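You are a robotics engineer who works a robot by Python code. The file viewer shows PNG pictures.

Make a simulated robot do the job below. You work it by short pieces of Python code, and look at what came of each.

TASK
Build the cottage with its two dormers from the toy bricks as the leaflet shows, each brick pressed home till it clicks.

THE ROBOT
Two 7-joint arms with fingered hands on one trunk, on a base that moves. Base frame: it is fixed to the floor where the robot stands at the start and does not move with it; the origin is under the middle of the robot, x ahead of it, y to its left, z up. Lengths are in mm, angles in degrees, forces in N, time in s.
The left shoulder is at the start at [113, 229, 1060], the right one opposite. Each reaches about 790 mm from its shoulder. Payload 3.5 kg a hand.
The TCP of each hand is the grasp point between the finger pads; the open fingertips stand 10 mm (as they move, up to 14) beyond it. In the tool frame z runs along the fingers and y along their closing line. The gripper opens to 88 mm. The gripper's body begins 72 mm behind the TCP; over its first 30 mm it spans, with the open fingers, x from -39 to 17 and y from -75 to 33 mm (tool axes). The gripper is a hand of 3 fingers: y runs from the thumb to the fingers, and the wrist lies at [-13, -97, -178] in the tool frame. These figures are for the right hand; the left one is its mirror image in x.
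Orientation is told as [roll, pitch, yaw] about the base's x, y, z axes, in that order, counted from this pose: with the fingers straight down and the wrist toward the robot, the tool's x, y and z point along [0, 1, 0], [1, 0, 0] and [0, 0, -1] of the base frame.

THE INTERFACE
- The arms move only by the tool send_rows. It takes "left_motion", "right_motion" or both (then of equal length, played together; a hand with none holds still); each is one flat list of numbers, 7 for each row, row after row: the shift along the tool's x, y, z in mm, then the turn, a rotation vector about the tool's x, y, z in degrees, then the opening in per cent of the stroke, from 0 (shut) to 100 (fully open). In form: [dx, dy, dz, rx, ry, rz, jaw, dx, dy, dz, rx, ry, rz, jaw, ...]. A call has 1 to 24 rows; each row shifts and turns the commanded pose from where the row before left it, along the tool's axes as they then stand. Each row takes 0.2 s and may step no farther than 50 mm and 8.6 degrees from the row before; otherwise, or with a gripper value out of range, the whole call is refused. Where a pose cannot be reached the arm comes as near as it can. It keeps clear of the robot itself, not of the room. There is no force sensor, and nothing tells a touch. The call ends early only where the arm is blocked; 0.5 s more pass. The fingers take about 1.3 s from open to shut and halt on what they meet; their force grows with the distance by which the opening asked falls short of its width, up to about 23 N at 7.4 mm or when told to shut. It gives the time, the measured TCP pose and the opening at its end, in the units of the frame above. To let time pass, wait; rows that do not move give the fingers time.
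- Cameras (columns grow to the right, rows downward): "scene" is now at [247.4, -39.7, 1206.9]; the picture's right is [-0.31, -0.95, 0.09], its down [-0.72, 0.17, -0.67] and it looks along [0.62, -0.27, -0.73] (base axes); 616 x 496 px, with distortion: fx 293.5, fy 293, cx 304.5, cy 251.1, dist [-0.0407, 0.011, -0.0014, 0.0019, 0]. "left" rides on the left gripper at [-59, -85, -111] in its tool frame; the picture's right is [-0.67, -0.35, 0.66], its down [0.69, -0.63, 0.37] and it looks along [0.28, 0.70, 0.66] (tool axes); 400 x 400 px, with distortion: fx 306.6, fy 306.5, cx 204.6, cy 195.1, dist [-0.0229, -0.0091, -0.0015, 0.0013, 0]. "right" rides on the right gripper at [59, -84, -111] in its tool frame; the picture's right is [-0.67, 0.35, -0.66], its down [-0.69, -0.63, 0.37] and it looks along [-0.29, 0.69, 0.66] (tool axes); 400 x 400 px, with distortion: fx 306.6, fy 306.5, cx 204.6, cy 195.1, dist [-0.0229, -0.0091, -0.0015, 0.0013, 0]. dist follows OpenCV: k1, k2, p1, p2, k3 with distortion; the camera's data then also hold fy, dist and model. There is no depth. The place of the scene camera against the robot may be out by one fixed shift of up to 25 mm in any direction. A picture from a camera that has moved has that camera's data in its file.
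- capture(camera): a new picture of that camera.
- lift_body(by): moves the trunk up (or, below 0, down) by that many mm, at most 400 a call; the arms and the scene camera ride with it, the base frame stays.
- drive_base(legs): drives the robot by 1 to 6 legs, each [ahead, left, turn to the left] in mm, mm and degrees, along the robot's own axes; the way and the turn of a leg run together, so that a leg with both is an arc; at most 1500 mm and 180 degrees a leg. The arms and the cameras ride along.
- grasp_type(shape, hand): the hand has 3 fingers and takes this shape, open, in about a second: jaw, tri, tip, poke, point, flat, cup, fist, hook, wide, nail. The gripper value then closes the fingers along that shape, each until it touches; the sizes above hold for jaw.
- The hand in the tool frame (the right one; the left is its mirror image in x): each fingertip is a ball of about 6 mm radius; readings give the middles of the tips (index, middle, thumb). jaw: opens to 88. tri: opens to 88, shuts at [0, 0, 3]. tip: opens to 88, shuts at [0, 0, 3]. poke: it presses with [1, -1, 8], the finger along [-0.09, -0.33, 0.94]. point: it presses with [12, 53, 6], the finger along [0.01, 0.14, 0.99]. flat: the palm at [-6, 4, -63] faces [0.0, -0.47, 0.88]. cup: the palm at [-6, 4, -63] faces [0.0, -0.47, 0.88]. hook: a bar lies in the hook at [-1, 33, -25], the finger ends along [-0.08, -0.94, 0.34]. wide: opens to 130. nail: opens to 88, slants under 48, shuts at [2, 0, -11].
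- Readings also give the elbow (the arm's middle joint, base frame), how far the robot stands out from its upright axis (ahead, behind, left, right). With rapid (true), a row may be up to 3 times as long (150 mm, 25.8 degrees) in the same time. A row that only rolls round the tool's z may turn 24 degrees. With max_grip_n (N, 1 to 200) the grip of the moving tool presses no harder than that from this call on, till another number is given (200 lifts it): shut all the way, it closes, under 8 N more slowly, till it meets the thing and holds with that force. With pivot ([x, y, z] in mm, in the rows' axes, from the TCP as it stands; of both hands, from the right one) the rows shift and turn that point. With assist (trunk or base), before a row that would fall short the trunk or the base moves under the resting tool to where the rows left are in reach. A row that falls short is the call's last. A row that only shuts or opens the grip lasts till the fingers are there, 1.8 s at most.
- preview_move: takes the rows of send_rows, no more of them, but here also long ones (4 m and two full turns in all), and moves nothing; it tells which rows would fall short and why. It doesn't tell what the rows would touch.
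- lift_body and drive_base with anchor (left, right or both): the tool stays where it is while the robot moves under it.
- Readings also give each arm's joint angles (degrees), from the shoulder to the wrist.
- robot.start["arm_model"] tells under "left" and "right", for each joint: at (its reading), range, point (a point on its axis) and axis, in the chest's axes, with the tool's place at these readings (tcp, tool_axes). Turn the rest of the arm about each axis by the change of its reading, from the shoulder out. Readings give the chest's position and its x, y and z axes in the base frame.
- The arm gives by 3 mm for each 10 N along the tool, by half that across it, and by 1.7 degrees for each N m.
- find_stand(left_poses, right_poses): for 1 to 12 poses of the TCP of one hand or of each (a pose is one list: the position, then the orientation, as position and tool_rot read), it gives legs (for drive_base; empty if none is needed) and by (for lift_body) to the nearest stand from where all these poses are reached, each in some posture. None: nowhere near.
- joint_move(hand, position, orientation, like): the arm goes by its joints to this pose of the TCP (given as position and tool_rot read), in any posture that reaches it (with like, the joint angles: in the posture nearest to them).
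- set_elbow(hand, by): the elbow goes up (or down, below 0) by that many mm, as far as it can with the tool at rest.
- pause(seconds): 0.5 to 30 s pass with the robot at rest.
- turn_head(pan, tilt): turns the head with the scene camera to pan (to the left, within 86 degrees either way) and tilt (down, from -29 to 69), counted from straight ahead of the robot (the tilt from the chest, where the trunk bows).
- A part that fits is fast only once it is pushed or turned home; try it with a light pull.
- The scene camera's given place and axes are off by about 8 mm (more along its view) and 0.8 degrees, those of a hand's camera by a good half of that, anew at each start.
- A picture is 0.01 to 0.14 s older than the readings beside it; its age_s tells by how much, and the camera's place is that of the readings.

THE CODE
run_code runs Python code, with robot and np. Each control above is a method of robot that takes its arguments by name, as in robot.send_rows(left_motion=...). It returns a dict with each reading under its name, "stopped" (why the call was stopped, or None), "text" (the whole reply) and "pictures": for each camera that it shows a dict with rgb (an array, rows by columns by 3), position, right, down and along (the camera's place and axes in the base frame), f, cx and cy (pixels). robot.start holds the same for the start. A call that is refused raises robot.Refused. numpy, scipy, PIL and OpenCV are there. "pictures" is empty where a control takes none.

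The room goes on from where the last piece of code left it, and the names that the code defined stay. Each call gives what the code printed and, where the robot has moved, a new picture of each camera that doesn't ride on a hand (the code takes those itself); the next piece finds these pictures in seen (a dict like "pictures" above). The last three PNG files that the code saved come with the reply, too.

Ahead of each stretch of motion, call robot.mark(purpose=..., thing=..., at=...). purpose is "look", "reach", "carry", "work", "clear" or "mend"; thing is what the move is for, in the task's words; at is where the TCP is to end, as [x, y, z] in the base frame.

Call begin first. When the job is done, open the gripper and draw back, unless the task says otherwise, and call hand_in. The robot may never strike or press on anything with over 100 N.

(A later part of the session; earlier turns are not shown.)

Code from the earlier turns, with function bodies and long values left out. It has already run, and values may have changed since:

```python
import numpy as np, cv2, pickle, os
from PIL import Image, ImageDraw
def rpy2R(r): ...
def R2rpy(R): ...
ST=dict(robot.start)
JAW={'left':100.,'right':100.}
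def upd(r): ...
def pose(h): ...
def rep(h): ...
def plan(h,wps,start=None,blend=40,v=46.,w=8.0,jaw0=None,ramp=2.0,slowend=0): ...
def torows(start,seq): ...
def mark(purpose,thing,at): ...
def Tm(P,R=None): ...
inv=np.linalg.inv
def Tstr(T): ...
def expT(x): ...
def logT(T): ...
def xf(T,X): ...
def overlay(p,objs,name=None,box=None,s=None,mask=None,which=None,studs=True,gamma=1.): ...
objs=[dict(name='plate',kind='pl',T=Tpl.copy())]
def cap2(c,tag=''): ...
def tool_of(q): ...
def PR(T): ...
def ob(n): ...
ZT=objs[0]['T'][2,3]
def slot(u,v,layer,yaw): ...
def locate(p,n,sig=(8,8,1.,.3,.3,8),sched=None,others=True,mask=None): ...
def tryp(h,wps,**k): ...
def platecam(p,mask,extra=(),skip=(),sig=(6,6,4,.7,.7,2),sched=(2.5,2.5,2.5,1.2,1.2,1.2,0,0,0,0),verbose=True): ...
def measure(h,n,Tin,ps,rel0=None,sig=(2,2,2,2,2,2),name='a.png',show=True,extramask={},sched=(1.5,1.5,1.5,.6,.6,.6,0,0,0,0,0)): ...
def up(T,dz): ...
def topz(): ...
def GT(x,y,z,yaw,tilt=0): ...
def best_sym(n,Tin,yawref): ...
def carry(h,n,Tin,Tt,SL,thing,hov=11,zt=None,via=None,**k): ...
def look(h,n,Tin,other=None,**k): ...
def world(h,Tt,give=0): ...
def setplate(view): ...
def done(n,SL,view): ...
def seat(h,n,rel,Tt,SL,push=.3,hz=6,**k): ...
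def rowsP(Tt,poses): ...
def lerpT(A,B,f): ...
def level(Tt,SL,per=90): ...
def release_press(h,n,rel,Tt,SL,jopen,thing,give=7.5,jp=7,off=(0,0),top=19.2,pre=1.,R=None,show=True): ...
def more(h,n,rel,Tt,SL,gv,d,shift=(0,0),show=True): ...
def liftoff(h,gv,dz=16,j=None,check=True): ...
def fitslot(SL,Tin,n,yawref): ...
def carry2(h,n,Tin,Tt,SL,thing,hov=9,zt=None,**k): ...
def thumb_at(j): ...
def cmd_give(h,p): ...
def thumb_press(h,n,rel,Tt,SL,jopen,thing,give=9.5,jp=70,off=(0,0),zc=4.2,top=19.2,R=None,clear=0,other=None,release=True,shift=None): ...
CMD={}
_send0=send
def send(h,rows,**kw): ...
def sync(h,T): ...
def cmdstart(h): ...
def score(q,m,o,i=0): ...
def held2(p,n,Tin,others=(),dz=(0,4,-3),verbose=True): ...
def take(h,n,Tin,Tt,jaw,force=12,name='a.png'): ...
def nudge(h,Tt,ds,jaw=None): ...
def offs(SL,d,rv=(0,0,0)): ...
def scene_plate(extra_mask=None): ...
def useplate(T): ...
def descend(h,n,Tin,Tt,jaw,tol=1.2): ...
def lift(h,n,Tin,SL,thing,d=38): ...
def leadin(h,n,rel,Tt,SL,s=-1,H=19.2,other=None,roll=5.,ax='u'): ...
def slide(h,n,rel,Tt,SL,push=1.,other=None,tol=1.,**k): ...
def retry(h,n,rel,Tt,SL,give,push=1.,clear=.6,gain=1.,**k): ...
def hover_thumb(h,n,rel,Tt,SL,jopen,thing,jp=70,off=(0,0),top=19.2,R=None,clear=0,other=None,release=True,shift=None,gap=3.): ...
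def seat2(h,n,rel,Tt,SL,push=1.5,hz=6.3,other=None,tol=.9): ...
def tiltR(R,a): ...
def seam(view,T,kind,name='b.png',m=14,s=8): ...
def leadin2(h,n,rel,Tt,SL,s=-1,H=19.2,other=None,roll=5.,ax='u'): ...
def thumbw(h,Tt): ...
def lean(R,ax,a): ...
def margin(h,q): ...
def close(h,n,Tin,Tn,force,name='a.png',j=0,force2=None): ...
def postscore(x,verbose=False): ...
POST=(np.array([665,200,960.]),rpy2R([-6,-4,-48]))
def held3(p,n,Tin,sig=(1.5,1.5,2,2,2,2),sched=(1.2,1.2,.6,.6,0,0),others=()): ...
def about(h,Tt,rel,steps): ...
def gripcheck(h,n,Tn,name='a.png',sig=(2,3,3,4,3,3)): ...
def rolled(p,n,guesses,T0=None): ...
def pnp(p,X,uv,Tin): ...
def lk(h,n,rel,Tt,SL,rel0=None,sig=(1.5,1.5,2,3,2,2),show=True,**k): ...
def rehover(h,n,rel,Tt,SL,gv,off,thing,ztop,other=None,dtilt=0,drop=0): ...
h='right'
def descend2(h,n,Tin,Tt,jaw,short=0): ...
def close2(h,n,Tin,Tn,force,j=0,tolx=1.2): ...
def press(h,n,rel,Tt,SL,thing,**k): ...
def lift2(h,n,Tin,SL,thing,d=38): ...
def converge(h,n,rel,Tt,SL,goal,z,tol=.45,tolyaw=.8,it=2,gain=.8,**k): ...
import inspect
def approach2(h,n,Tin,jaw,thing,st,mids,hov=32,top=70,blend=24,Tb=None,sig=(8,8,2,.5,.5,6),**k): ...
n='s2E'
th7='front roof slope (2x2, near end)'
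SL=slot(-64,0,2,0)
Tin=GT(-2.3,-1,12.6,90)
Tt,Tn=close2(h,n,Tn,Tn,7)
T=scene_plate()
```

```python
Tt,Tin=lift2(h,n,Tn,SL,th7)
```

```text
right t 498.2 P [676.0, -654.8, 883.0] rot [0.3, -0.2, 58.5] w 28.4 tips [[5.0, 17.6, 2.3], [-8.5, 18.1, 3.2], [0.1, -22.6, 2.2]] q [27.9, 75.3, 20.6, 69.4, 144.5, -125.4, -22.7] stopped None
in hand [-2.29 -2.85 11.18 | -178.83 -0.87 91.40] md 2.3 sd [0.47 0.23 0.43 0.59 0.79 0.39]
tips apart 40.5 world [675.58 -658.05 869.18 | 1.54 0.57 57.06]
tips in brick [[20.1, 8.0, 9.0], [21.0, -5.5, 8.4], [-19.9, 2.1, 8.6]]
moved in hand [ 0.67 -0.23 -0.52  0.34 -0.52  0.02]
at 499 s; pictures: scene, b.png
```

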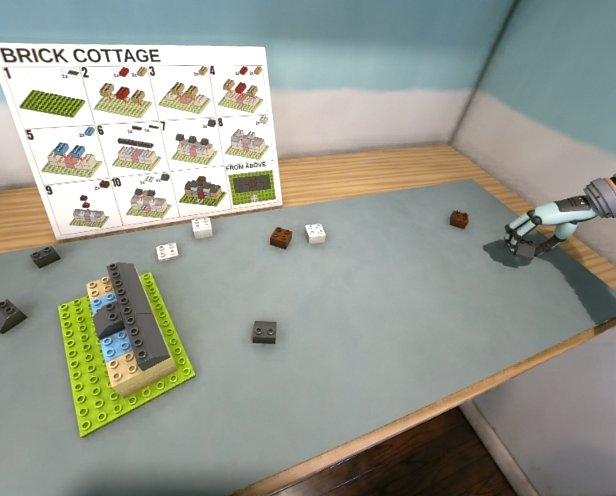

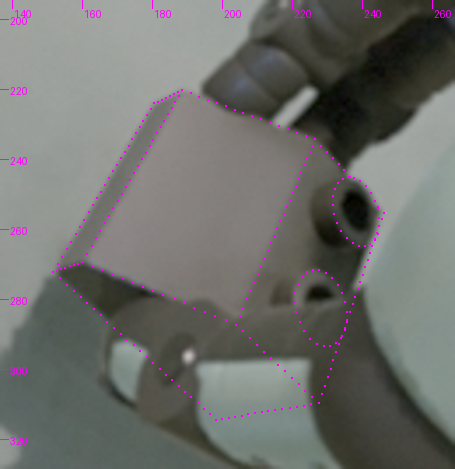

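```python
carry2(h,n,Tin,Tt,offs(SL,(0,4,0)),th7,hov=11,v=42)
rel,Tt,views=look(h,n,Tin,sig=(1.5,1.5,1.5,2,2,2),sched=(1.5,.6,0)); print('off',rel[:3,3]-SL[:3,3],logT(inv(SL)@rel)[3:]); setplate(views[0])
```

```text
goal [626.47   3.76 887.82] [-1.19 -0.84 18.83]
20 rows; err [2.23 1.34 0.08]
right t 505.7 P [628.7, 5.1, 898.9] rot [-1.5, -1.0, 18.8] w 28.6 tips [[5.0, 17.6, 2.3], [-8.5, 18.1, 3.2], [0.1, -22.6, 2.2]] q [106.3, 21.7, -68.5, 113.7, 95.9, -121.1, 132.3] stopped None
plate in right [-0.36 -0.08  0.59  0.48  0.13 -0.01] sd [0.08 0.05 0.1 ] last 0.02 md 6.5
plate in left [ 2.11  0.79  0.21  0.11 -0.11 -0.18] sd [0.07 0.16 0.1 ] last 0.03 md 8.4
s2E [-61.99 5.20 54.00 | 0.40 0.06 0.05] moved [0.1  0.06 0.43 1.16 0.23 0.02] sd [0.15 0.12 0.1  0.47 0.52 0.39] last 0.01 md 2.9 n 2007
in hand [-2.25 -2.74 10.75 | -177.67 -1.10 91.38]
tool [-59.50 7.88 64.72 | 179.01 1.96 91.44]
off [2.01 5.2  9.2 ] [0.4  0.06 0.05]
plate [686.68 15.67 832.43 | 0.48 0.13 17.41]
at 506 s; pictures: scene, a.png
```

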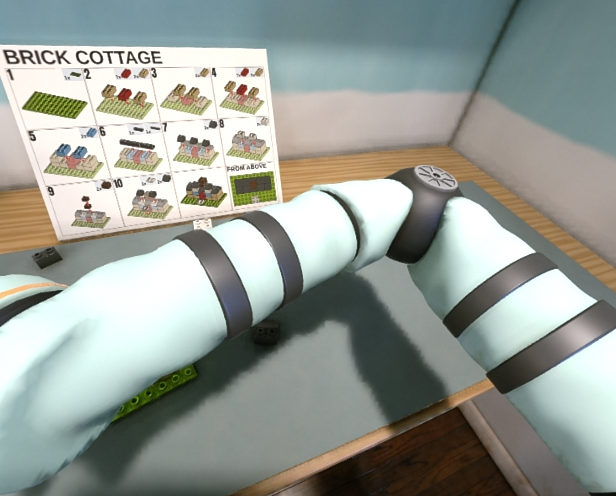

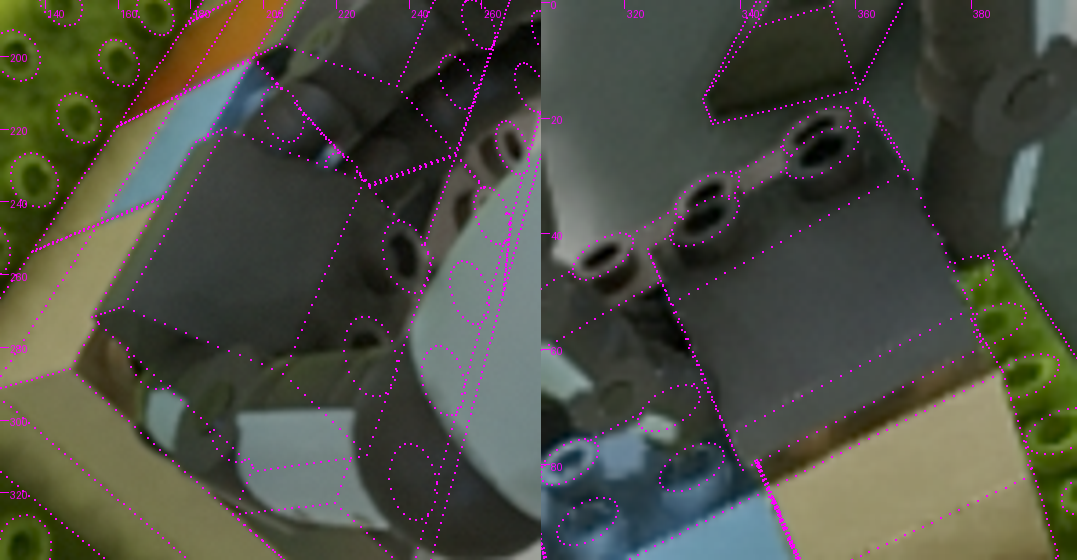

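```python
sync(h,objs[0]['T']@Tt)
about(h,Tt,rel,[(-1.1,-2.6,-.8,0),(-.9,-2.0,-1.2,0)])
rel,Tt,views=lk(h,n,rel,Tt,SL)
```

```text
right t 509.1 P [628.0, -0.3, 896.6] rot [-1.4, -1.1, 18.9] w 28.6 tips [[5.0, 17.6, 2.3], [-8.5, 18.1, 3.2], [0.1, -22.6, 2.2]] q [105.9, 22.6, -68.7, 114.9, 95.7, -121.0, 132.6] stopped None
plate in right [-1.03  0.74  1.46  0.53  0.03  0.01] sd [0.08 0.05 0.1 ] last 0.02 md 7.5
plate in left [ 2.45  0.79  0.21  0.15 -0.1  -0.16] sd [0.07 0.15 0.1 ] last 0.02 md 8.7
s2E [-64.10 0.65 51.65 | 0.85 -0.47 0.25] moved [ 0.12  0.09 -0.13  0.47 -0.55  0.2 ] sd [0.15 0.14 0.1  0.5  0.51 0.39] last 0.02 md 3.1 n 1933
in hand [-2.15 -2.62 10.88 | -177.19 -0.54 91.21]
tool [-61.73 3.25 62.49 | 179.03 1.98 91.44]
off [-0.1   0.65  6.85] [ 0.85 -0.47  0.25]
plate [685.48 16.06 833.31 | 0.53 0.02 17.42]
at 510 s; pictures: scene, a.png
```

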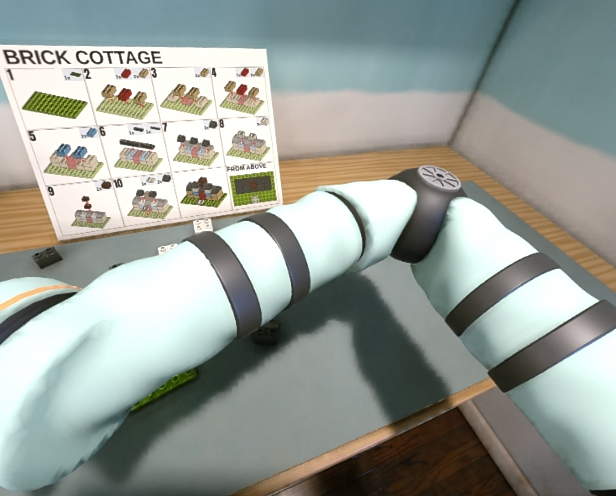

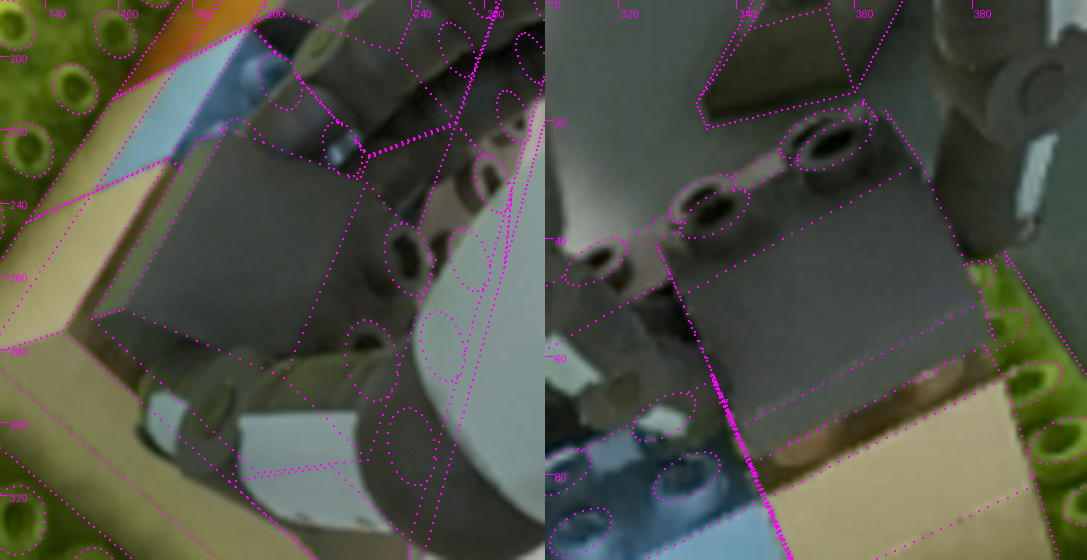

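```python
about(h,Tt,rel,[(.05,-.7,-1.3,-.4,.25,-.15),(0,-.1,-2.0,0),(0,0,-1.7,0)])
rel,Tt,views=lk(h,n,rel,Tt,SL,rel0=up(SL,3.5),sig=(1.5,1.5,3,3,2,1.5))
print(xf(Tt,ST[h+'_fingertips'])-SL[:3,3])
```

```text
right t 512.8 P [627.7, -1.5, 893.2] rot [-1.9, -0.7, 18.8] w 28.5 tips [[5.0, 17.6, 2.3], [-8.5, 18.1, 3.2], [-0.3, -20.9, 2.2]] q [105.6, 22.4, -69.2, 114.6, 95.5, -120.9, 132.2] stopped None
plate in right [-0.67 -0.93  1.48  0.47  0.05  0.2 ] sd [0.08 0.05 0.09] last 0.01 md 6.9
plate in left [ 3.44 -0.25  0.3   0.22 -0.06 -0.05] sd [0.07 0.15 0.1 ] last 0.01 md 8.1
s2E [-63.91 0.00 47.91 | 0.37 0.54 -0.29] moved [ 0.09  0.01 -0.39  0.37  0.54 -0.29] sd [0.17 0.13 0.11 0.53 0.54 0.42] last 0.03 md 2.8 n 1766
in hand [-2.40 -2.71 10.28 | -177.24 -1.27 91.56]
tool [-61.38 2.89 58.11 | 179.33 2.41 91.29]
off [0.09 0.   3.11] [ 0.37  0.54 -0.3 ]
plate [685.11 14.99 833.30 | 0.47 0.05 17.62]
[[ 20.13   8.19  11.  ]
 [ 20.95  -5.32  10.68]
 [-18.24   2.02  10.88]]
at 514 s; pictures: scene, a.png
```

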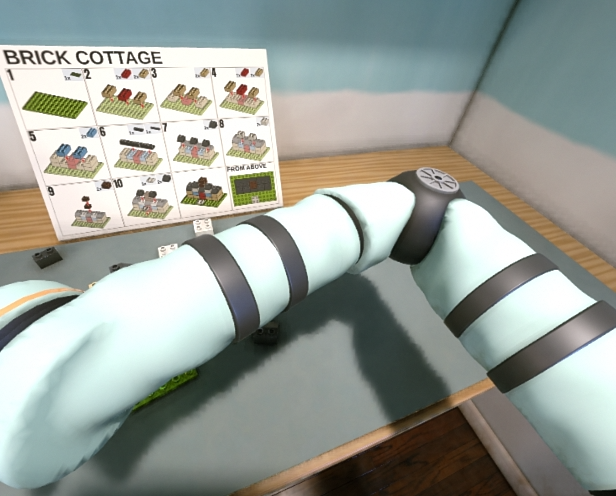

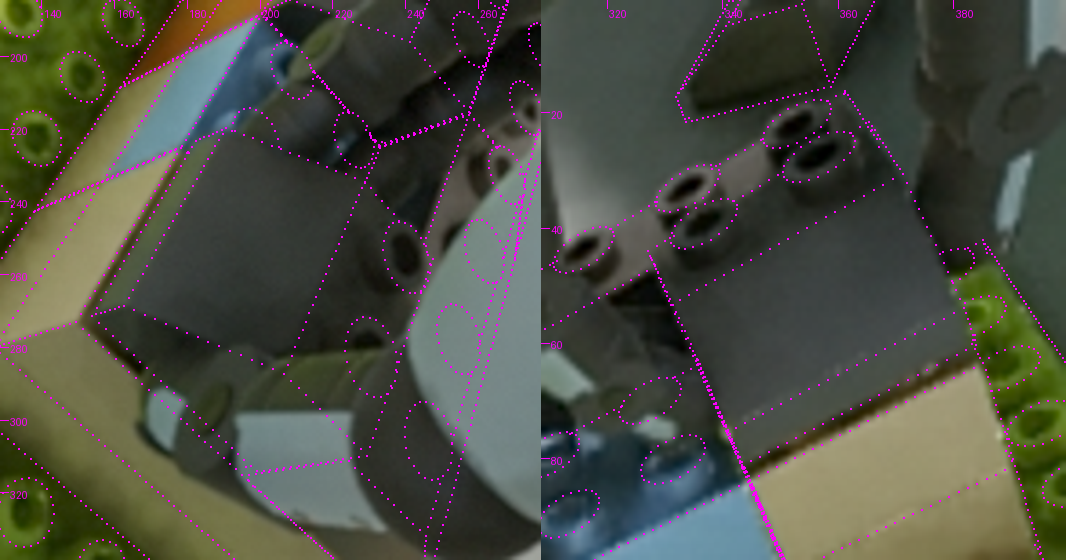

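```python
sync(h,objs[0]['T']@Tt)
rel,Tt,views=hover_thumb(h,n,rel,Tt,SL,47,th7,R=tiltR(level(Tt,SL),10),off=(2,-2.5))
print(thumbw(h,Tt)-SL[:3,3],xf(Tt,ST[h+'_fingertips'])-SL[:3,3])
```

```text
right t 516.7 P [661.9, 3.4, 921.3] rot [0.5, -9.9, 17.3] w 58.7 tips [[4.7, 37.6, 3.1], [-9.5, 37.1, 3.1], [0.0, -36.8, 2.4]] q [104.9, 24.3, -67.0, 114.8, 86.3, -120.3, 130.7] stopped None
plate in right [ 0.14 -0.97  1.78  0.28  0.04 -0.14] sd [0.07 0.04 0.09] last 0.01 md 6.3
plate in left [ 4.18  0.71  0.14  0.37 -0.15 -0.16] sd [0.06 0.15 0.09] last 0.03 md 7.8
s2E [-64.30 -1.10 44.53 | -2.04 3.23 -0.44] moved [-0.29 -1.08 -3.38 -2.43  2.68 -0.15] sd [0.09 0.13 0.14 0.56 0.27 0.26] last 0.07 md 3.1 n 1956
in hand [2.57 -43.43 35.10 | 177.71 -13.18 90.32]
tool [-27.60 -3.90 86.60 | 170.05 -0.19 89.85]
off [-0.3  -1.1  -0.27 -2.03  3.24 -0.39] thumb [ 0.57 -3.78 33.07]
[ 0.57 -3.78 33.07] [[ 73.98   0.69  45.25]
 [ 73.45 -13.51  45.12]
 [  0.57  -3.78  33.07]]
at 517 s; pictures: scene, a.png
```

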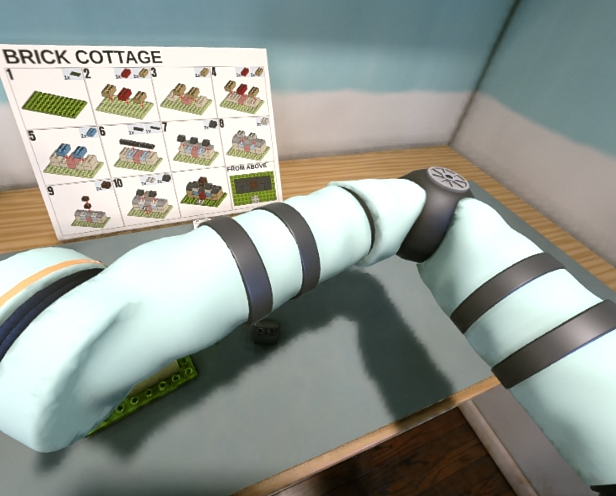

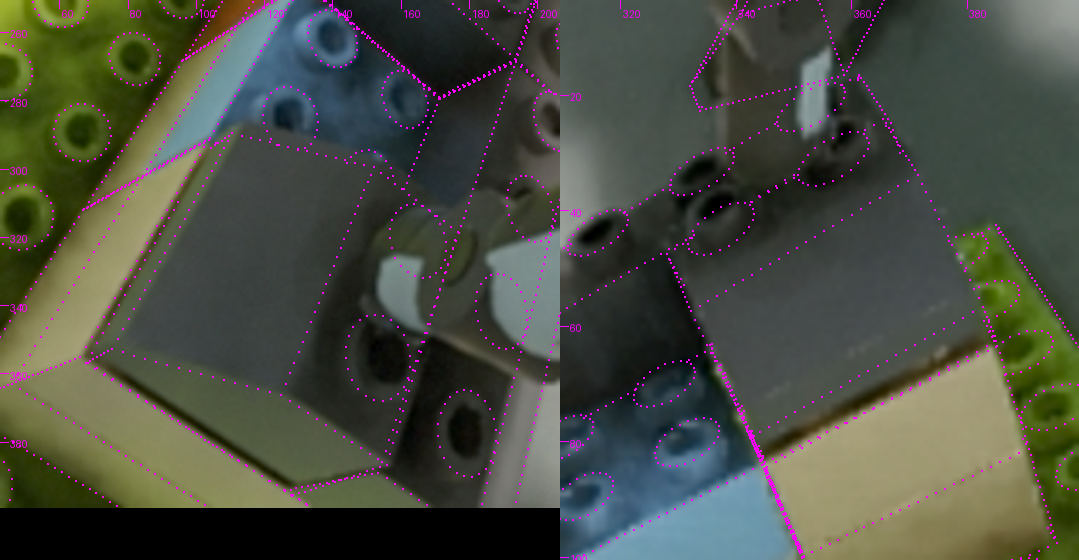

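```python
rel=up(SL,2.3)
rel,Tt,views,gv=press(h,n,rel,Tt,SL,th7,off=(2.3,-2.8),give=9,zc=5.5,ff=(2,0),sched=(1.5,.6,0))
```

```text
right t 518.9 P [666.7, 4.8, 912.2] rot [0.6, -9.0, 17.3] w 61.8 tips [[4.7, 37.6, 3.1], [-9.5, 37.1, 3.1], [-0.1, -38.3, 3.0]] q [103.4, 23.6, -67.2, 112.9, 84.6, -118.5, 128.4] stopped None
plate in right [ 0.67 -0.9   0.89  0.24  0.06 -0.1 ] sd [0.07 0.04 0.08] last 0.01 md 6.2
plate in left [ 3.44  1.85  0.91  0.37  0.01 -0.08] sd [0.06 0.15 0.1 ] last 0.01 md 7.7
s2E [-63.90 -0.12 43.79 | 0.32 0.55 -0.14] moved [ 0.11 -0.12 -1.81  0.32  0.55 -0.14] sd [0.08 0.08 0.13 0.41 0.26 0.18] last 0.03 md 2.7 n 1643
in hand [2.29 -45.97 26.89 | 179.92 -9.47 89.97]
tool [-22.66 -2.77 77.47 | 171.08 -0.40 89.83]
off [ 0.1  -0.12 -1.01  0.32  0.55 -0.14] give 8.2 thumb [ 3.97 -2.7  23.77]
plate [686.02 14.32 832.73 | 0.24 0.06 17.53]
at 520 s; pictures: scene, a.png, b.png
```

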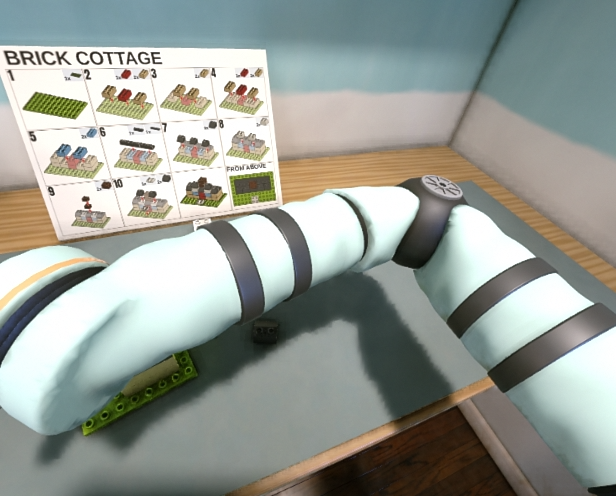

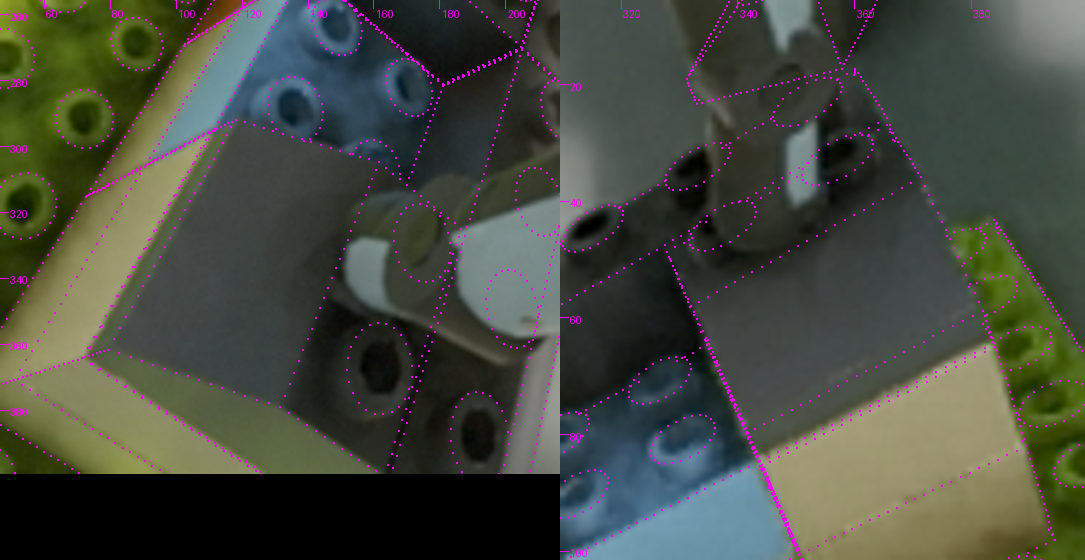

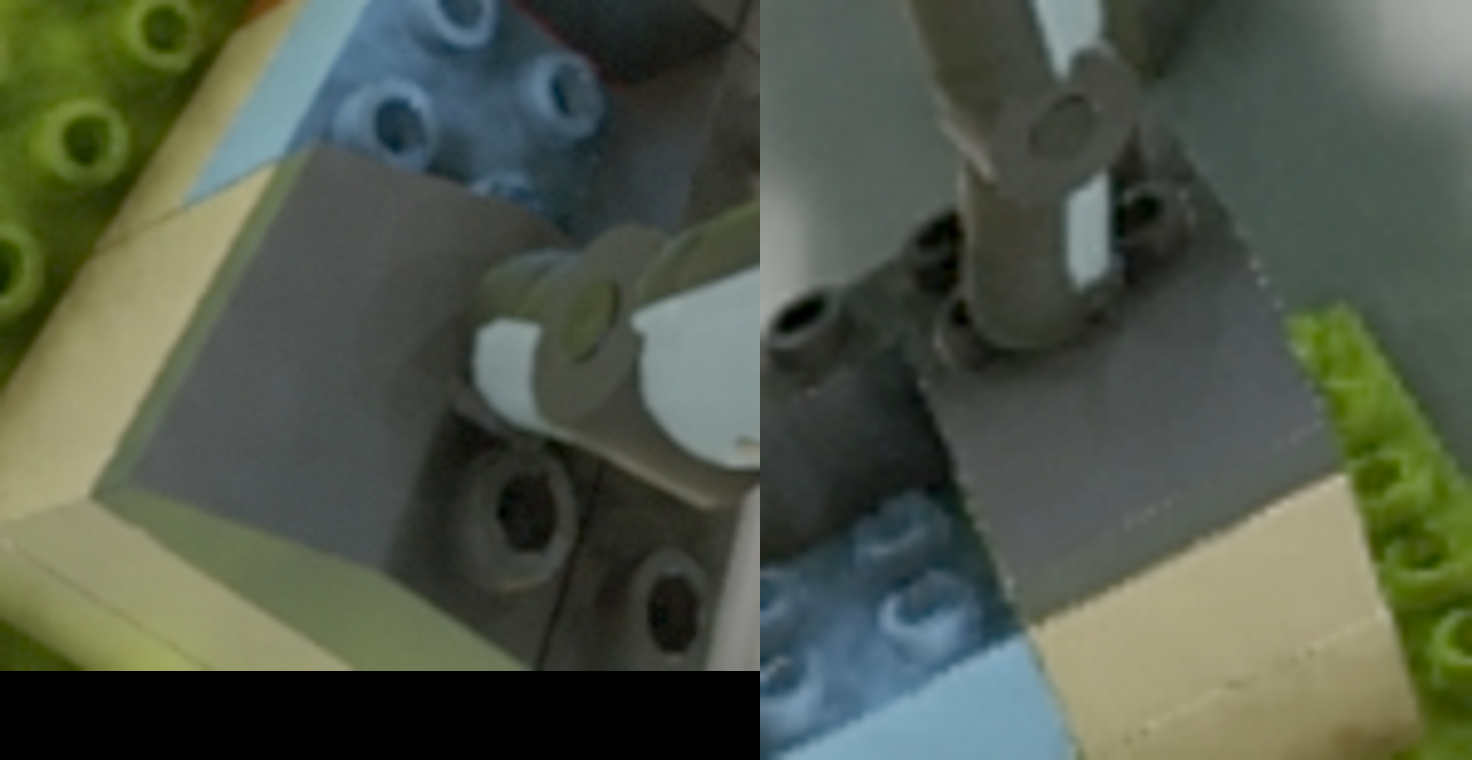

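```python
done(n,SL,views[0])
import types
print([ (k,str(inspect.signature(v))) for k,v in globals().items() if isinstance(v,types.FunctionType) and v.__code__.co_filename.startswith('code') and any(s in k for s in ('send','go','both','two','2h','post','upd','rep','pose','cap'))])
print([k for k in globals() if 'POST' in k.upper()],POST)
import dis
dis.dis(_send0)
dis.dis(look)
```

```text
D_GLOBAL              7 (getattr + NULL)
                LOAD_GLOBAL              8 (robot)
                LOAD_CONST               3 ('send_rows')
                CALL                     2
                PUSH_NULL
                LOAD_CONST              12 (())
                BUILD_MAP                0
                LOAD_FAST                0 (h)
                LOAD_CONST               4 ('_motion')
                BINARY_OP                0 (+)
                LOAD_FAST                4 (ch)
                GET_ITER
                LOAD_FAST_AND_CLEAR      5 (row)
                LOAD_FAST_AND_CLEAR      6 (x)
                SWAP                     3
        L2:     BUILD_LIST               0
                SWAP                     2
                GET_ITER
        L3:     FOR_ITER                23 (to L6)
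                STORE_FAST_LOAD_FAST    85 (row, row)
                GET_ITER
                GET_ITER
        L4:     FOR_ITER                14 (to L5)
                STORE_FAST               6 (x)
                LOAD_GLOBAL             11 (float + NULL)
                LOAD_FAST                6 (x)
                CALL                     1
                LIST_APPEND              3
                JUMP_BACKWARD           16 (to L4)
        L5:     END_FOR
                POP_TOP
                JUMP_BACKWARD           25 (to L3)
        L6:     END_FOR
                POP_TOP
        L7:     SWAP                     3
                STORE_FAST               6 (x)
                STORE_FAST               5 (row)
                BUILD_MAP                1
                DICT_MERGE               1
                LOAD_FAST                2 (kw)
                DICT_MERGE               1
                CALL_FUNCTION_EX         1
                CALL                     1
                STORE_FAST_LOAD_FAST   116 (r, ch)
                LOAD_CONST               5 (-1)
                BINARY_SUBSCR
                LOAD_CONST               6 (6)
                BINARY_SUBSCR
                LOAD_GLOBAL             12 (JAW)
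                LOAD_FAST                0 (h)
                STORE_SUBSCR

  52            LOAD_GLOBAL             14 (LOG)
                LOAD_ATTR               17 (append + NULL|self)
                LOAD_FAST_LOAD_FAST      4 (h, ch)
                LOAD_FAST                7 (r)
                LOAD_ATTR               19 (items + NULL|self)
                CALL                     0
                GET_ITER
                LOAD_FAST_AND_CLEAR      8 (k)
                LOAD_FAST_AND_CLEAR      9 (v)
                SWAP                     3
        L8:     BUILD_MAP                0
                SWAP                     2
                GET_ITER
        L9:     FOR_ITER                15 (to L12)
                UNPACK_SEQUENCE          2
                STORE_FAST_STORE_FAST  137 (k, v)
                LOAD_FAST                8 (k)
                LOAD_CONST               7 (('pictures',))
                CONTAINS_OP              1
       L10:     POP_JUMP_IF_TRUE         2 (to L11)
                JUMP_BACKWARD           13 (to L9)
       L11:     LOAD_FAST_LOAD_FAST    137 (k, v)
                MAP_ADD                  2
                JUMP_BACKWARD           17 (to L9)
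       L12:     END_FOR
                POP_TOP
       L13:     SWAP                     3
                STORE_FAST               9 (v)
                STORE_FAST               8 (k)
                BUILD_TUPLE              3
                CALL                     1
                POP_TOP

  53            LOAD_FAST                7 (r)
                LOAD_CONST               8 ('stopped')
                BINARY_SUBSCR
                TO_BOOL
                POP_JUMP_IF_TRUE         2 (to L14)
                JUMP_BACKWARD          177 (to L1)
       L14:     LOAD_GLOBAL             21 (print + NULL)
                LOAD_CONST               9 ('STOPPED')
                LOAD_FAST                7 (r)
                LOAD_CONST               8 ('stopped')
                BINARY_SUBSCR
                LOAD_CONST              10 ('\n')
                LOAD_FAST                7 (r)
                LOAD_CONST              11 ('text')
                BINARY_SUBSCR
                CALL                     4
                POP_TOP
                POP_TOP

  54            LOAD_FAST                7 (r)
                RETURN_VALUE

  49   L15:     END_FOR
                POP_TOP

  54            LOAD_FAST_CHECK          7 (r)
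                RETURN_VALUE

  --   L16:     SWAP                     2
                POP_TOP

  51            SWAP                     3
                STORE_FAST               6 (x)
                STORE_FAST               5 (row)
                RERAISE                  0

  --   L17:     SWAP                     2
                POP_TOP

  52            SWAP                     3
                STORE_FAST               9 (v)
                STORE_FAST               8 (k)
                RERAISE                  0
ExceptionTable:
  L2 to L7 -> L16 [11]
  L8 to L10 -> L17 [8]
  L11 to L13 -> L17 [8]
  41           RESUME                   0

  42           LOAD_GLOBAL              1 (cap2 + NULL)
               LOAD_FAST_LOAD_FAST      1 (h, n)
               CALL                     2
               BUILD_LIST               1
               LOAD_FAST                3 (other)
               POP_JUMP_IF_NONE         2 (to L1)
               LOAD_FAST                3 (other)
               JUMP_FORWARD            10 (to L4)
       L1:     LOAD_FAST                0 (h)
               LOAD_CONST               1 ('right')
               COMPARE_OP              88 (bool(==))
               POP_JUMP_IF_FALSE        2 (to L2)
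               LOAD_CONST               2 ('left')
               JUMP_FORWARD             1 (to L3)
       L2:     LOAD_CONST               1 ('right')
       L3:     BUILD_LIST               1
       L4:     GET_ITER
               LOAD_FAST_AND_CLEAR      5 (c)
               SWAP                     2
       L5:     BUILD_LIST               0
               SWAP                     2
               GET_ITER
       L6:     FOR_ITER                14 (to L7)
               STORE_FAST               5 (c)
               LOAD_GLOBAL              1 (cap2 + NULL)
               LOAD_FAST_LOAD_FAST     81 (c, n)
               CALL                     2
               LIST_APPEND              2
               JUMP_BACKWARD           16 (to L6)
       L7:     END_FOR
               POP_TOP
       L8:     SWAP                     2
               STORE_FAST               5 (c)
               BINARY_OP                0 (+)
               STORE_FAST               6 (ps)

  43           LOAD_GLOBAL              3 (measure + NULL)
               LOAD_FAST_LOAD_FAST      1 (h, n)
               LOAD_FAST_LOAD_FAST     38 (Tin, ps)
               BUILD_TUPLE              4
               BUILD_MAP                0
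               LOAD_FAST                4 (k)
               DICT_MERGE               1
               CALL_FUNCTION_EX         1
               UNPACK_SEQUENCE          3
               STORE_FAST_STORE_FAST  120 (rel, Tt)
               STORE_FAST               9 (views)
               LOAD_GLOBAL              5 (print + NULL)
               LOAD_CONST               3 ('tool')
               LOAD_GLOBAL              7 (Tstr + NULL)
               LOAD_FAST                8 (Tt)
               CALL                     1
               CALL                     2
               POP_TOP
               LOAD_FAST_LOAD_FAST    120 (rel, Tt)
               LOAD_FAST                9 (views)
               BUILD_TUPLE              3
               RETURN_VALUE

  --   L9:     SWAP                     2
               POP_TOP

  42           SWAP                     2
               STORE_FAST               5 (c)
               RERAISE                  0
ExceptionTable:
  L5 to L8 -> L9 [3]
at 520 s; pictures: none, as the robot has not moved
```

```python
def sendb(rl,rr,**kw):
    """both hands together; the shorter list is padded at its end"""
    m=max(len(rl),len(rr)); pad=lambda r:[list(x) for x in r]+[[0,0,0,0,0,0,r[-1][6]]]*(m-len(r)); rl,rr=pad(rl),pad(rr)
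    for i in range(0,m,24):
        r=upd(robot.send_rows(left_motion=[float(x) for row in rl[i:i+24] for x in row],right_motion=[float(x) for row in rr[i:i+24] for x in row],**kw))
        for hh,rows in (('left',rl[i:i+24]),('right',rr[i:i+24])):
            JAW[hh]=rows[-1][6]
            if hh in CMD:
                T=CMD[hh]
                for row in rows: T=T@expT(np.array(row[:6],float))
                CMD[hh]=T
        if r['stopped']: print('STOPPED',r['stopped'],r['text']); break
    rep('left'); rep('right'); return r
def prevb(rl,rr):
    m=max(len(rl),len(rr)); pad=lambda r:[list(x) for x in r]+[[0,0,0,0,0,0,r[-1][6]]]*(m-len(r)); rl,rr=pad(rl),pad(rr)
    return robot.preview_move(left_motion=[float(x) for row in rl[:24] for x in row],right_motion=[float(x) for row in rr[:24] for x in row])['text']
print(CMD.keys(),JAW)
if 'left' not in CMD: sync('left',Tm(*pose('left')))
sR=cmdstart('right'); sL=cmdstart('left'); print(sL[0],R2rpy(sL[1]),pose('left')[0],R2rpy(pose('left')[1]))
RPOST=(np.array([755.,-150,938]),rpy2R([0,0,60]))
s,seq=plan('right',[(sR[0]+[0,0,62],None,None),(RPOST[0],RPOST[1],50)],start=sR,blend=24,v=30); rr=torows(s,seq)
TinL=GT(1.7,-1,12.6,90); P,R=PR(ob('s2C')['T']@inv(TinL)); print(P,R2rpy(R))
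s,seq=plan('left',[(P+[-10,0,95],R,50),(P+[0,0,32],R,50)],start=sL,blend=40,slowend=.5); rl=torows(s,seq)
print(len(rl),len(rr),prevb(rl,rr)[:300])
print(tryp('left',[(P+[-10,0,95],R,50),(P,R,50),(P+[0,0,100],R,50),(xf(objs[0]['T'],[64,0,110]),(0,0,17.5),50),(xf(objs[0]['T'],[64,0,55]),(0,0,17.5),50),(xf(objs[0]['T'],[104,0,85]),(0,-9,17.5),50),(xf(objs[0]['T'],[104,0,68]),(0,-9,17.5),50)],start=sL))
```

```text
dict_keys(['right', 'left']) {'left': 100.0, 'right': 70.0}
aim minus tracked [3.69 0.83 3.19]
aim minus tracked [ 1.26 -0.36 -5.31]
[666.26 199.64 954.69] [ -6.  -4. -48.] [665.2 199.7 954.9] [ -6.8  -5.  -48.3]
[868.08 144.75 844.45] [  0.     0.   -58.94]
8 10 every row is in reach
left fingertips at the last pose, as now bent (base frame): [[888.0, 99.0, 877.0], [901.0, 104.0, 876.0], [842.0, 185.0, 877.0]]
right fingertips at the last pose, as now bent (base frame): [[769.0, -116.0, 934.0], [781.0, -123.0, 934.0], [735.0, -183.0, 934.0]]
(True, 22, 'every row is in reach')
at 522 s; pictures: scene
```

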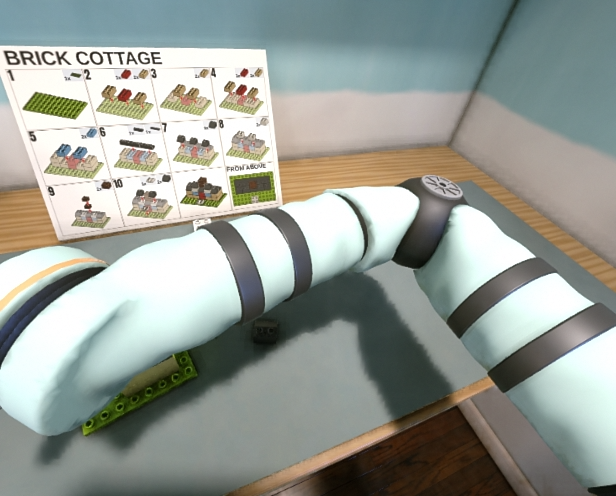

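```python
h='left'; n='s2C'; th7='front roof slope (2x2, far end)'; SL=slot(64,0,2,0)
mark('reach',th7,P)
rl2=[[0,0,0,0,0,0,JAW['left']]]*(len(rr)-len(rl))+rl
sendb(rl2,rr)
p=cap2(h,'over '+n); q,o=locate(p,n,sig=(8,8,2,.5,.5,6)); ob(n)['T']=o[0]['T']; print(Tstr(o[0]['T'])); overlay(q,o,'a.png',which=[0],s=3.5,gamma=.6); Tt=tool_of(q)
p2=cap2('right','post'); Image.fromarray(p2['rgb']).resize((800,800)).save('b.png')
```

```text
left t 525.2 P [869.4, 139.2, 876.9] rot [-0.5, -1.0, -59.1] w 42.8 tips [[-5.0, 26.6, 4.6], [9.2, 27.6, 3.4], [0.2, -28.0, 2.8]] q [83.2, 62.5, -52.0, 69.5, 128.3, -78.9, -16.1] stopped None
right t 525.2 P [756.3, -151.0, 934.7] rot [0.0, -0.2, 59.7] w 44.2 tips [[5.4, 27.9, 2.7], [-8.3, 28.3, 3.0], [0.3, -28.9, 2.4]] q [82.5, 45.7, -37.6, 102.8, 106.6, -96.4, 36.6] stopped None
s2C [869.00 149.22 831.26 | 0.33 0.58 -59.03] moved [-2.34  1.36 -0.58  0.33  0.58 -0.09] sd [0.15 0.1  0.26 0.19 0.19 0.17] last 0.02 md 3.2 n 3497
[869.00 149.22 831.26 | 0.33 0.58 -59.03]
at 525 s; pictures: scene, a.png, b.png
```

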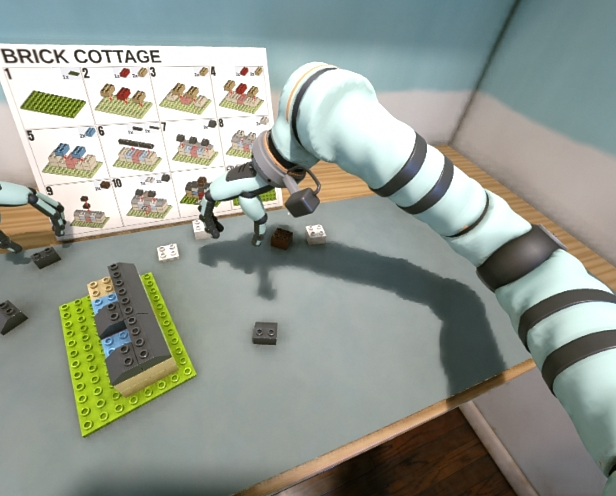

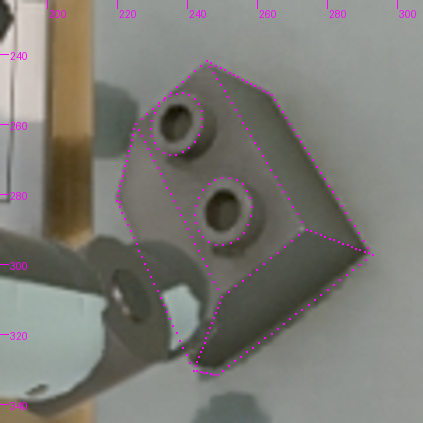

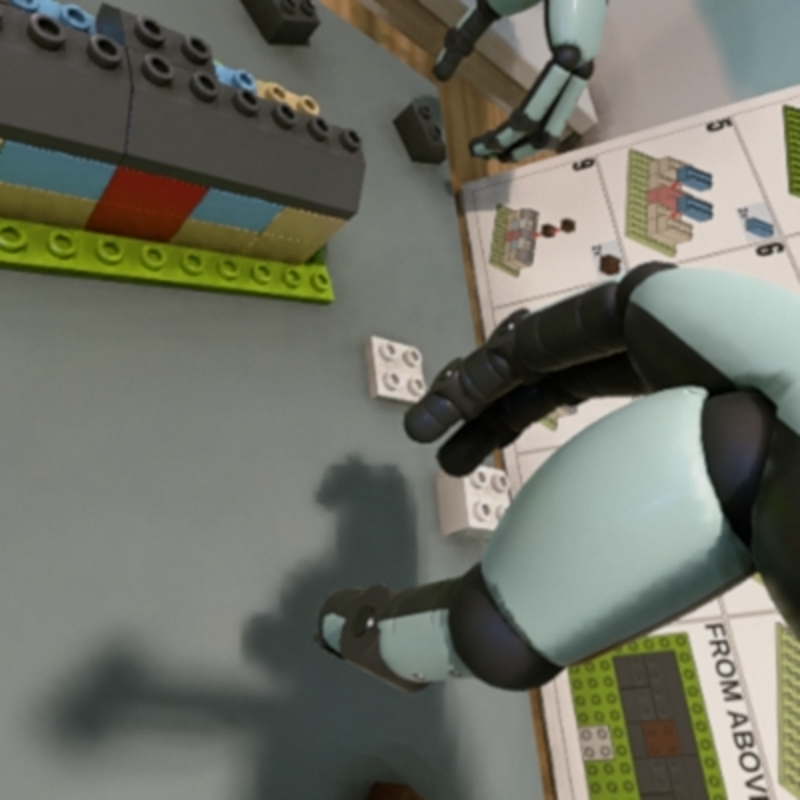

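```python
Tin=TinL
Tt,Tn=descend2(h,n,Tin,Tt,50)
```

```text
left t 526.5 P [866.4, 147.5, 846.9] rot [0.2, -0.2, -59.2] w 42.8 tips [[-5.0, 26.6, 4.6], [9.2, 27.6, 3.4], [0.2, -28.0, 2.8]] q [79.7, 62.2, -51.8, 70.0, 125.6, -76.0, -18.8] stopped None
s2C [870.22 148.34 830.55 | 0.29 0.55 -59.43] moved [ 1.38  0.6  -0.7  -0.03 -0.03 -0.4 ] sd [0.2  0.11 0.23 0.19 0.19 0.19] last 0.02 md 3.4 n 3750
in tool [1.21 1.55 14.68 | 179.94 -0.72 90.40]
tips in brick [[25.0, -6.0, 10.4], [25.8, 8.2, 11.6], [-29.7, -1.2, 11.5]]
at 526 s; pictures: scene, a.png
```

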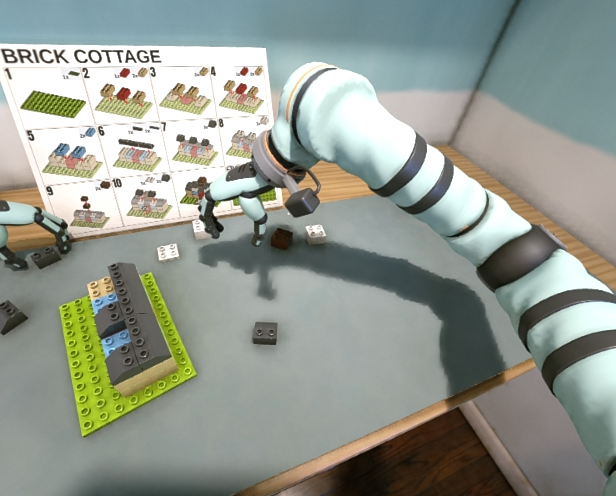

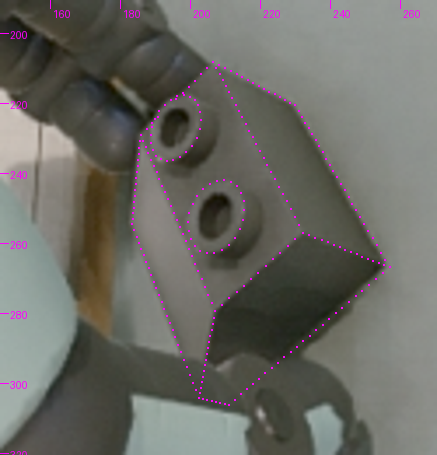

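```python
Tin=GT(1.7,-.5,12.2,90)
Tt,Tn=close2(h,n,Tin,Tn,7)
```

```text
left t 528.2 P [868.5, 144.7, 843.4] rot [0.2, -0.2, -59.2] w 26.6 tips [[-4.5, 17.7, 3.5], [8.6, 19.0, 3.0], [0.4, -21.5, 2.8]] q [79.5, 61.8, -51.9, 69.9, 125.2, -75.7, -18.9] stopped None
in hand [1.83 -1.70 11.60 | 179.94 -0.51 91.32] md 3.6 sd [0.23 0.13 0.27 0.23 0.25 0.22]
tips apart 39.9 world [869.55 149.16 831.48 | 0.36 0.28 -60.31]
tips in brick [[19.5, -5.9, 8.3], [20.5, 7.2, 8.8], [-19.8, -1.9, 8.6]]
at 528 s; pictures: scene, a.png
```

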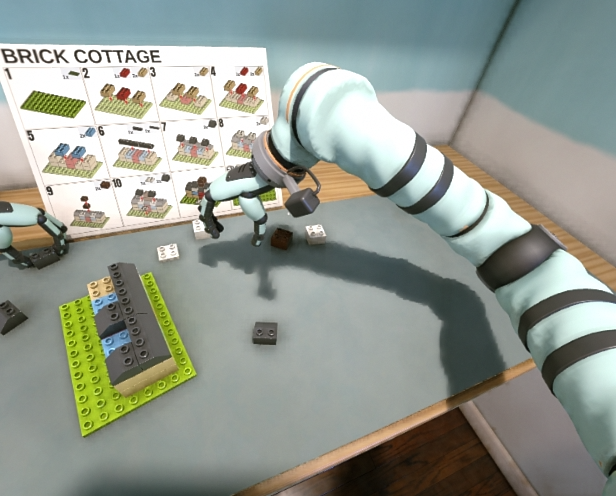

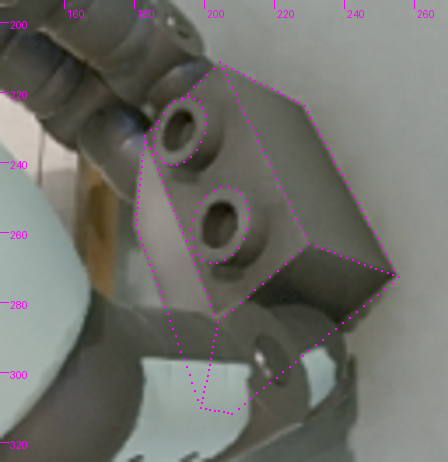

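```python
r_=scene_plate(); print(type(r_),[type(x) for x in r_])
Tt,Tin=lift2(h,n,Tn,SL,th7)
```

```text
plate in scene [ 3.59  0.42  0.23 -0.04  0.08  0.03] sd [0.13 0.06 0.17] last 0.00 md 8.7
plate (scene) [689.31 15.80 832.09 | -0.04 0.08 17.55]
<class 'tuple'> [<class 'dict'>, <class 'dict'>, <class 'numpy.ndarray'>]
left t 529.6 P [866.7, 146.2, 882.4] rot [0.2, -0.2, -59.2] w 27.2 tips [[-4.5, 17.7, 3.5], [8.6, 19.0, 3.0], [-0.2, -22.4, 2.2]] q [83.2, 63.3, -51.4, 70.2, 127.6, -80.1, -15.4] stopped None
in hand [1.89 -1.26 11.70 | 179.26 0.42 91.60] md 3.1 sd [0.24 0.13 0.28 0.24 0.25 0.2 ]
tips apart 40.8 world [868.71 148.00 871.55 | -0.47 -0.66 -60.56]
tips in brick [[19.2, -6.0, 8.0], [20.1, 7.2, 8.6], [-21.0, -2.8, 9.6]]
moved in hand [ 0.44  0.07 -0.1  -0.69 -0.93 -0.29]
at 530 s; pictures: scene, b.png
```

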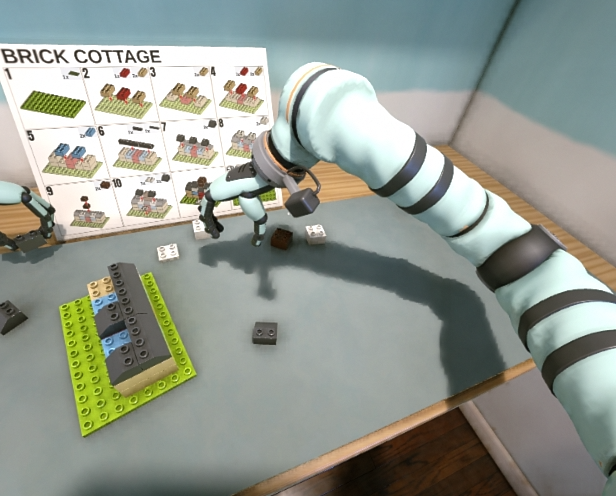

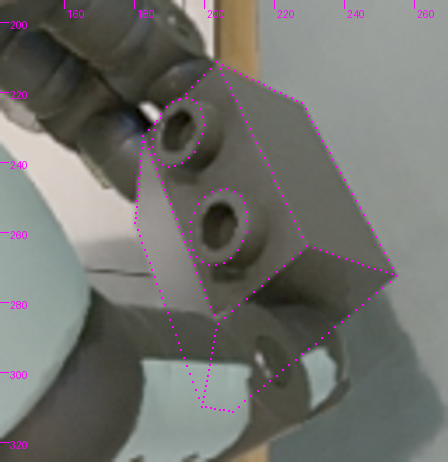

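```python
useplate(Tm([689.3,16.3,ZT],17.5))
carry2(h,n,Tin,Tt,offs(SL,(0,4.5,0)),th7,hov=11,v=40)
rel,Tt,views=look(h,n,Tin,sig=(1.5,1.5,1.5,2,2,2),sched=(1.5,.6,0)); print('off',rel[:3,3]-SL[:3,3],logT(inv(SL)@rel)[3:]); setplate(views[0])
```

```text
goal [750.92  38.35 888.31] [ 0.75  0.4  19.11]
14 rows; err [-1.32  2.15 -2.11]
left t 532.7 P [749.6, 40.5, 897.2] rot [1.1, 0.7, 19.0] w 27.2 tips [[-4.5, 17.7, 3.5], [8.6, 19.0, 3.0], [-0.2, -22.4, 2.2]] q [109.3, 63.3, -82.2, 119.1, 98.7, -107.2, 134.3] stopped None
plate in left [ 1.47  0.13 -0.32 -0.01 -0.16 -0.02] sd [0.03 0.03 0.05] last 0.04 md 4.1
plate in right [-0.62 -2.45  1.41 -0.41  0.15  0.1 ] sd [0.15 0.11 0.17] last 0.04 md 4.1
s2C [61.16 6.08 55.18 | -0.11 0.61 2.96] moved [-2.08 -1.54  1.62 -0.45  0.32  3.04] sd [0.27 0.16 0.26 0.35 0.38 0.43] last 0.03 md 2.8 n 553
in hand [0.39 -3.36 10.08 | 178.79 0.08 88.56]
tool [64.66 5.59 65.20 | -179.29 -1.08 91.51]
off [-2.84  6.08 10.38] [-0.13  0.6   2.96]
plate [690.67 16.87 831.53 | -0.01 -0.16 17.48]
at 533 s; pictures: scene, a.png
```

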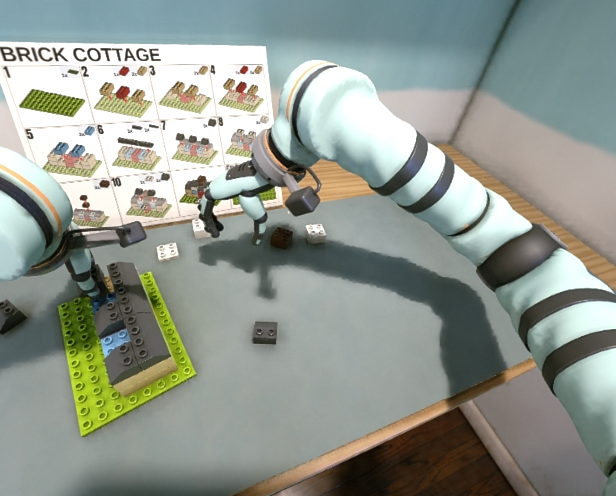

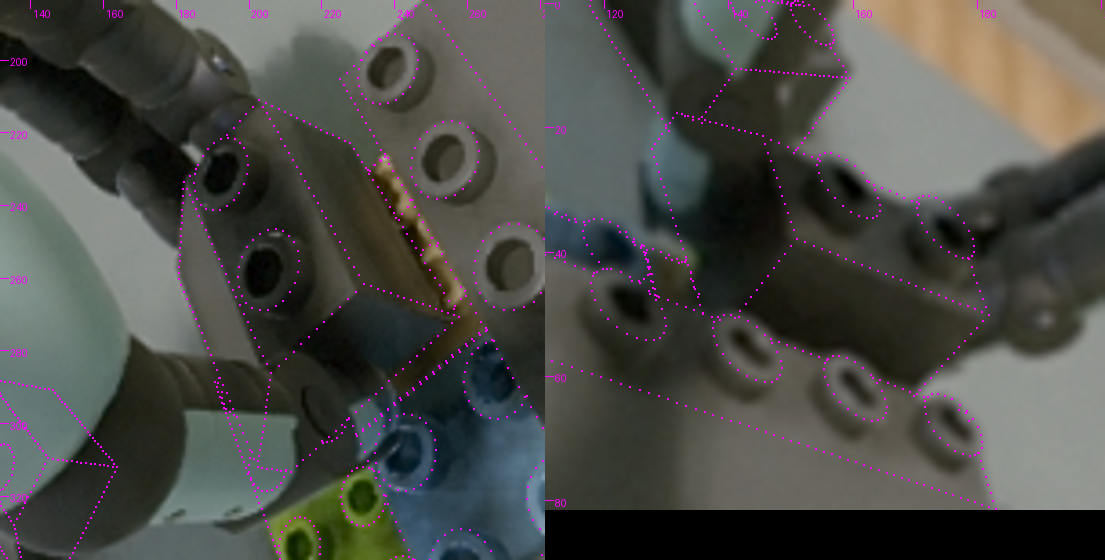

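```python
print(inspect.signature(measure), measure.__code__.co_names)
relA=rel.copy()
rel,Tt,views=look(h,n,Tin,sig=(.15,.4,.4,.3,.3,.2),sched=(1.0,.6,0)); print('off',rel[:3,3]-SL[:3,3],logT(inv(SL)@rel)[3:])
print([type(v) for v in views], views[0].keys() if isinstance(views[0],dict) else [type(x) for x in views[0]])
```

```text
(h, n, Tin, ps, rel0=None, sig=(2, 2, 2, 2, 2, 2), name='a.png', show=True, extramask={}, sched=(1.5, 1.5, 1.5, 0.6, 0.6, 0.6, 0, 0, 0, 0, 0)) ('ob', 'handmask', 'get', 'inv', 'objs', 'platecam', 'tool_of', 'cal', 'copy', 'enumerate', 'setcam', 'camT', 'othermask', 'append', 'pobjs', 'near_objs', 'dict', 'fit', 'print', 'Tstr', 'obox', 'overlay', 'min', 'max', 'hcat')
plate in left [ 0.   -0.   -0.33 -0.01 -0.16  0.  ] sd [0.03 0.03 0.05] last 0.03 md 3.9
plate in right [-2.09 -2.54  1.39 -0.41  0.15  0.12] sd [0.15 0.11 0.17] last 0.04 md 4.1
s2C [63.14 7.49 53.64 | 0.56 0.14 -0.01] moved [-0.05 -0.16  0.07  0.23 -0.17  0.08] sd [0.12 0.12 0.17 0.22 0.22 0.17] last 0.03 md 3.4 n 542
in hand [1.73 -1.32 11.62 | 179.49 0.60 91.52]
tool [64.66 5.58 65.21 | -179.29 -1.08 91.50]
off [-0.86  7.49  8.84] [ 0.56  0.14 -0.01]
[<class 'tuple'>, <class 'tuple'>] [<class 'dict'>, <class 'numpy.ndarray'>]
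at 533 s; pictures: a.png
```

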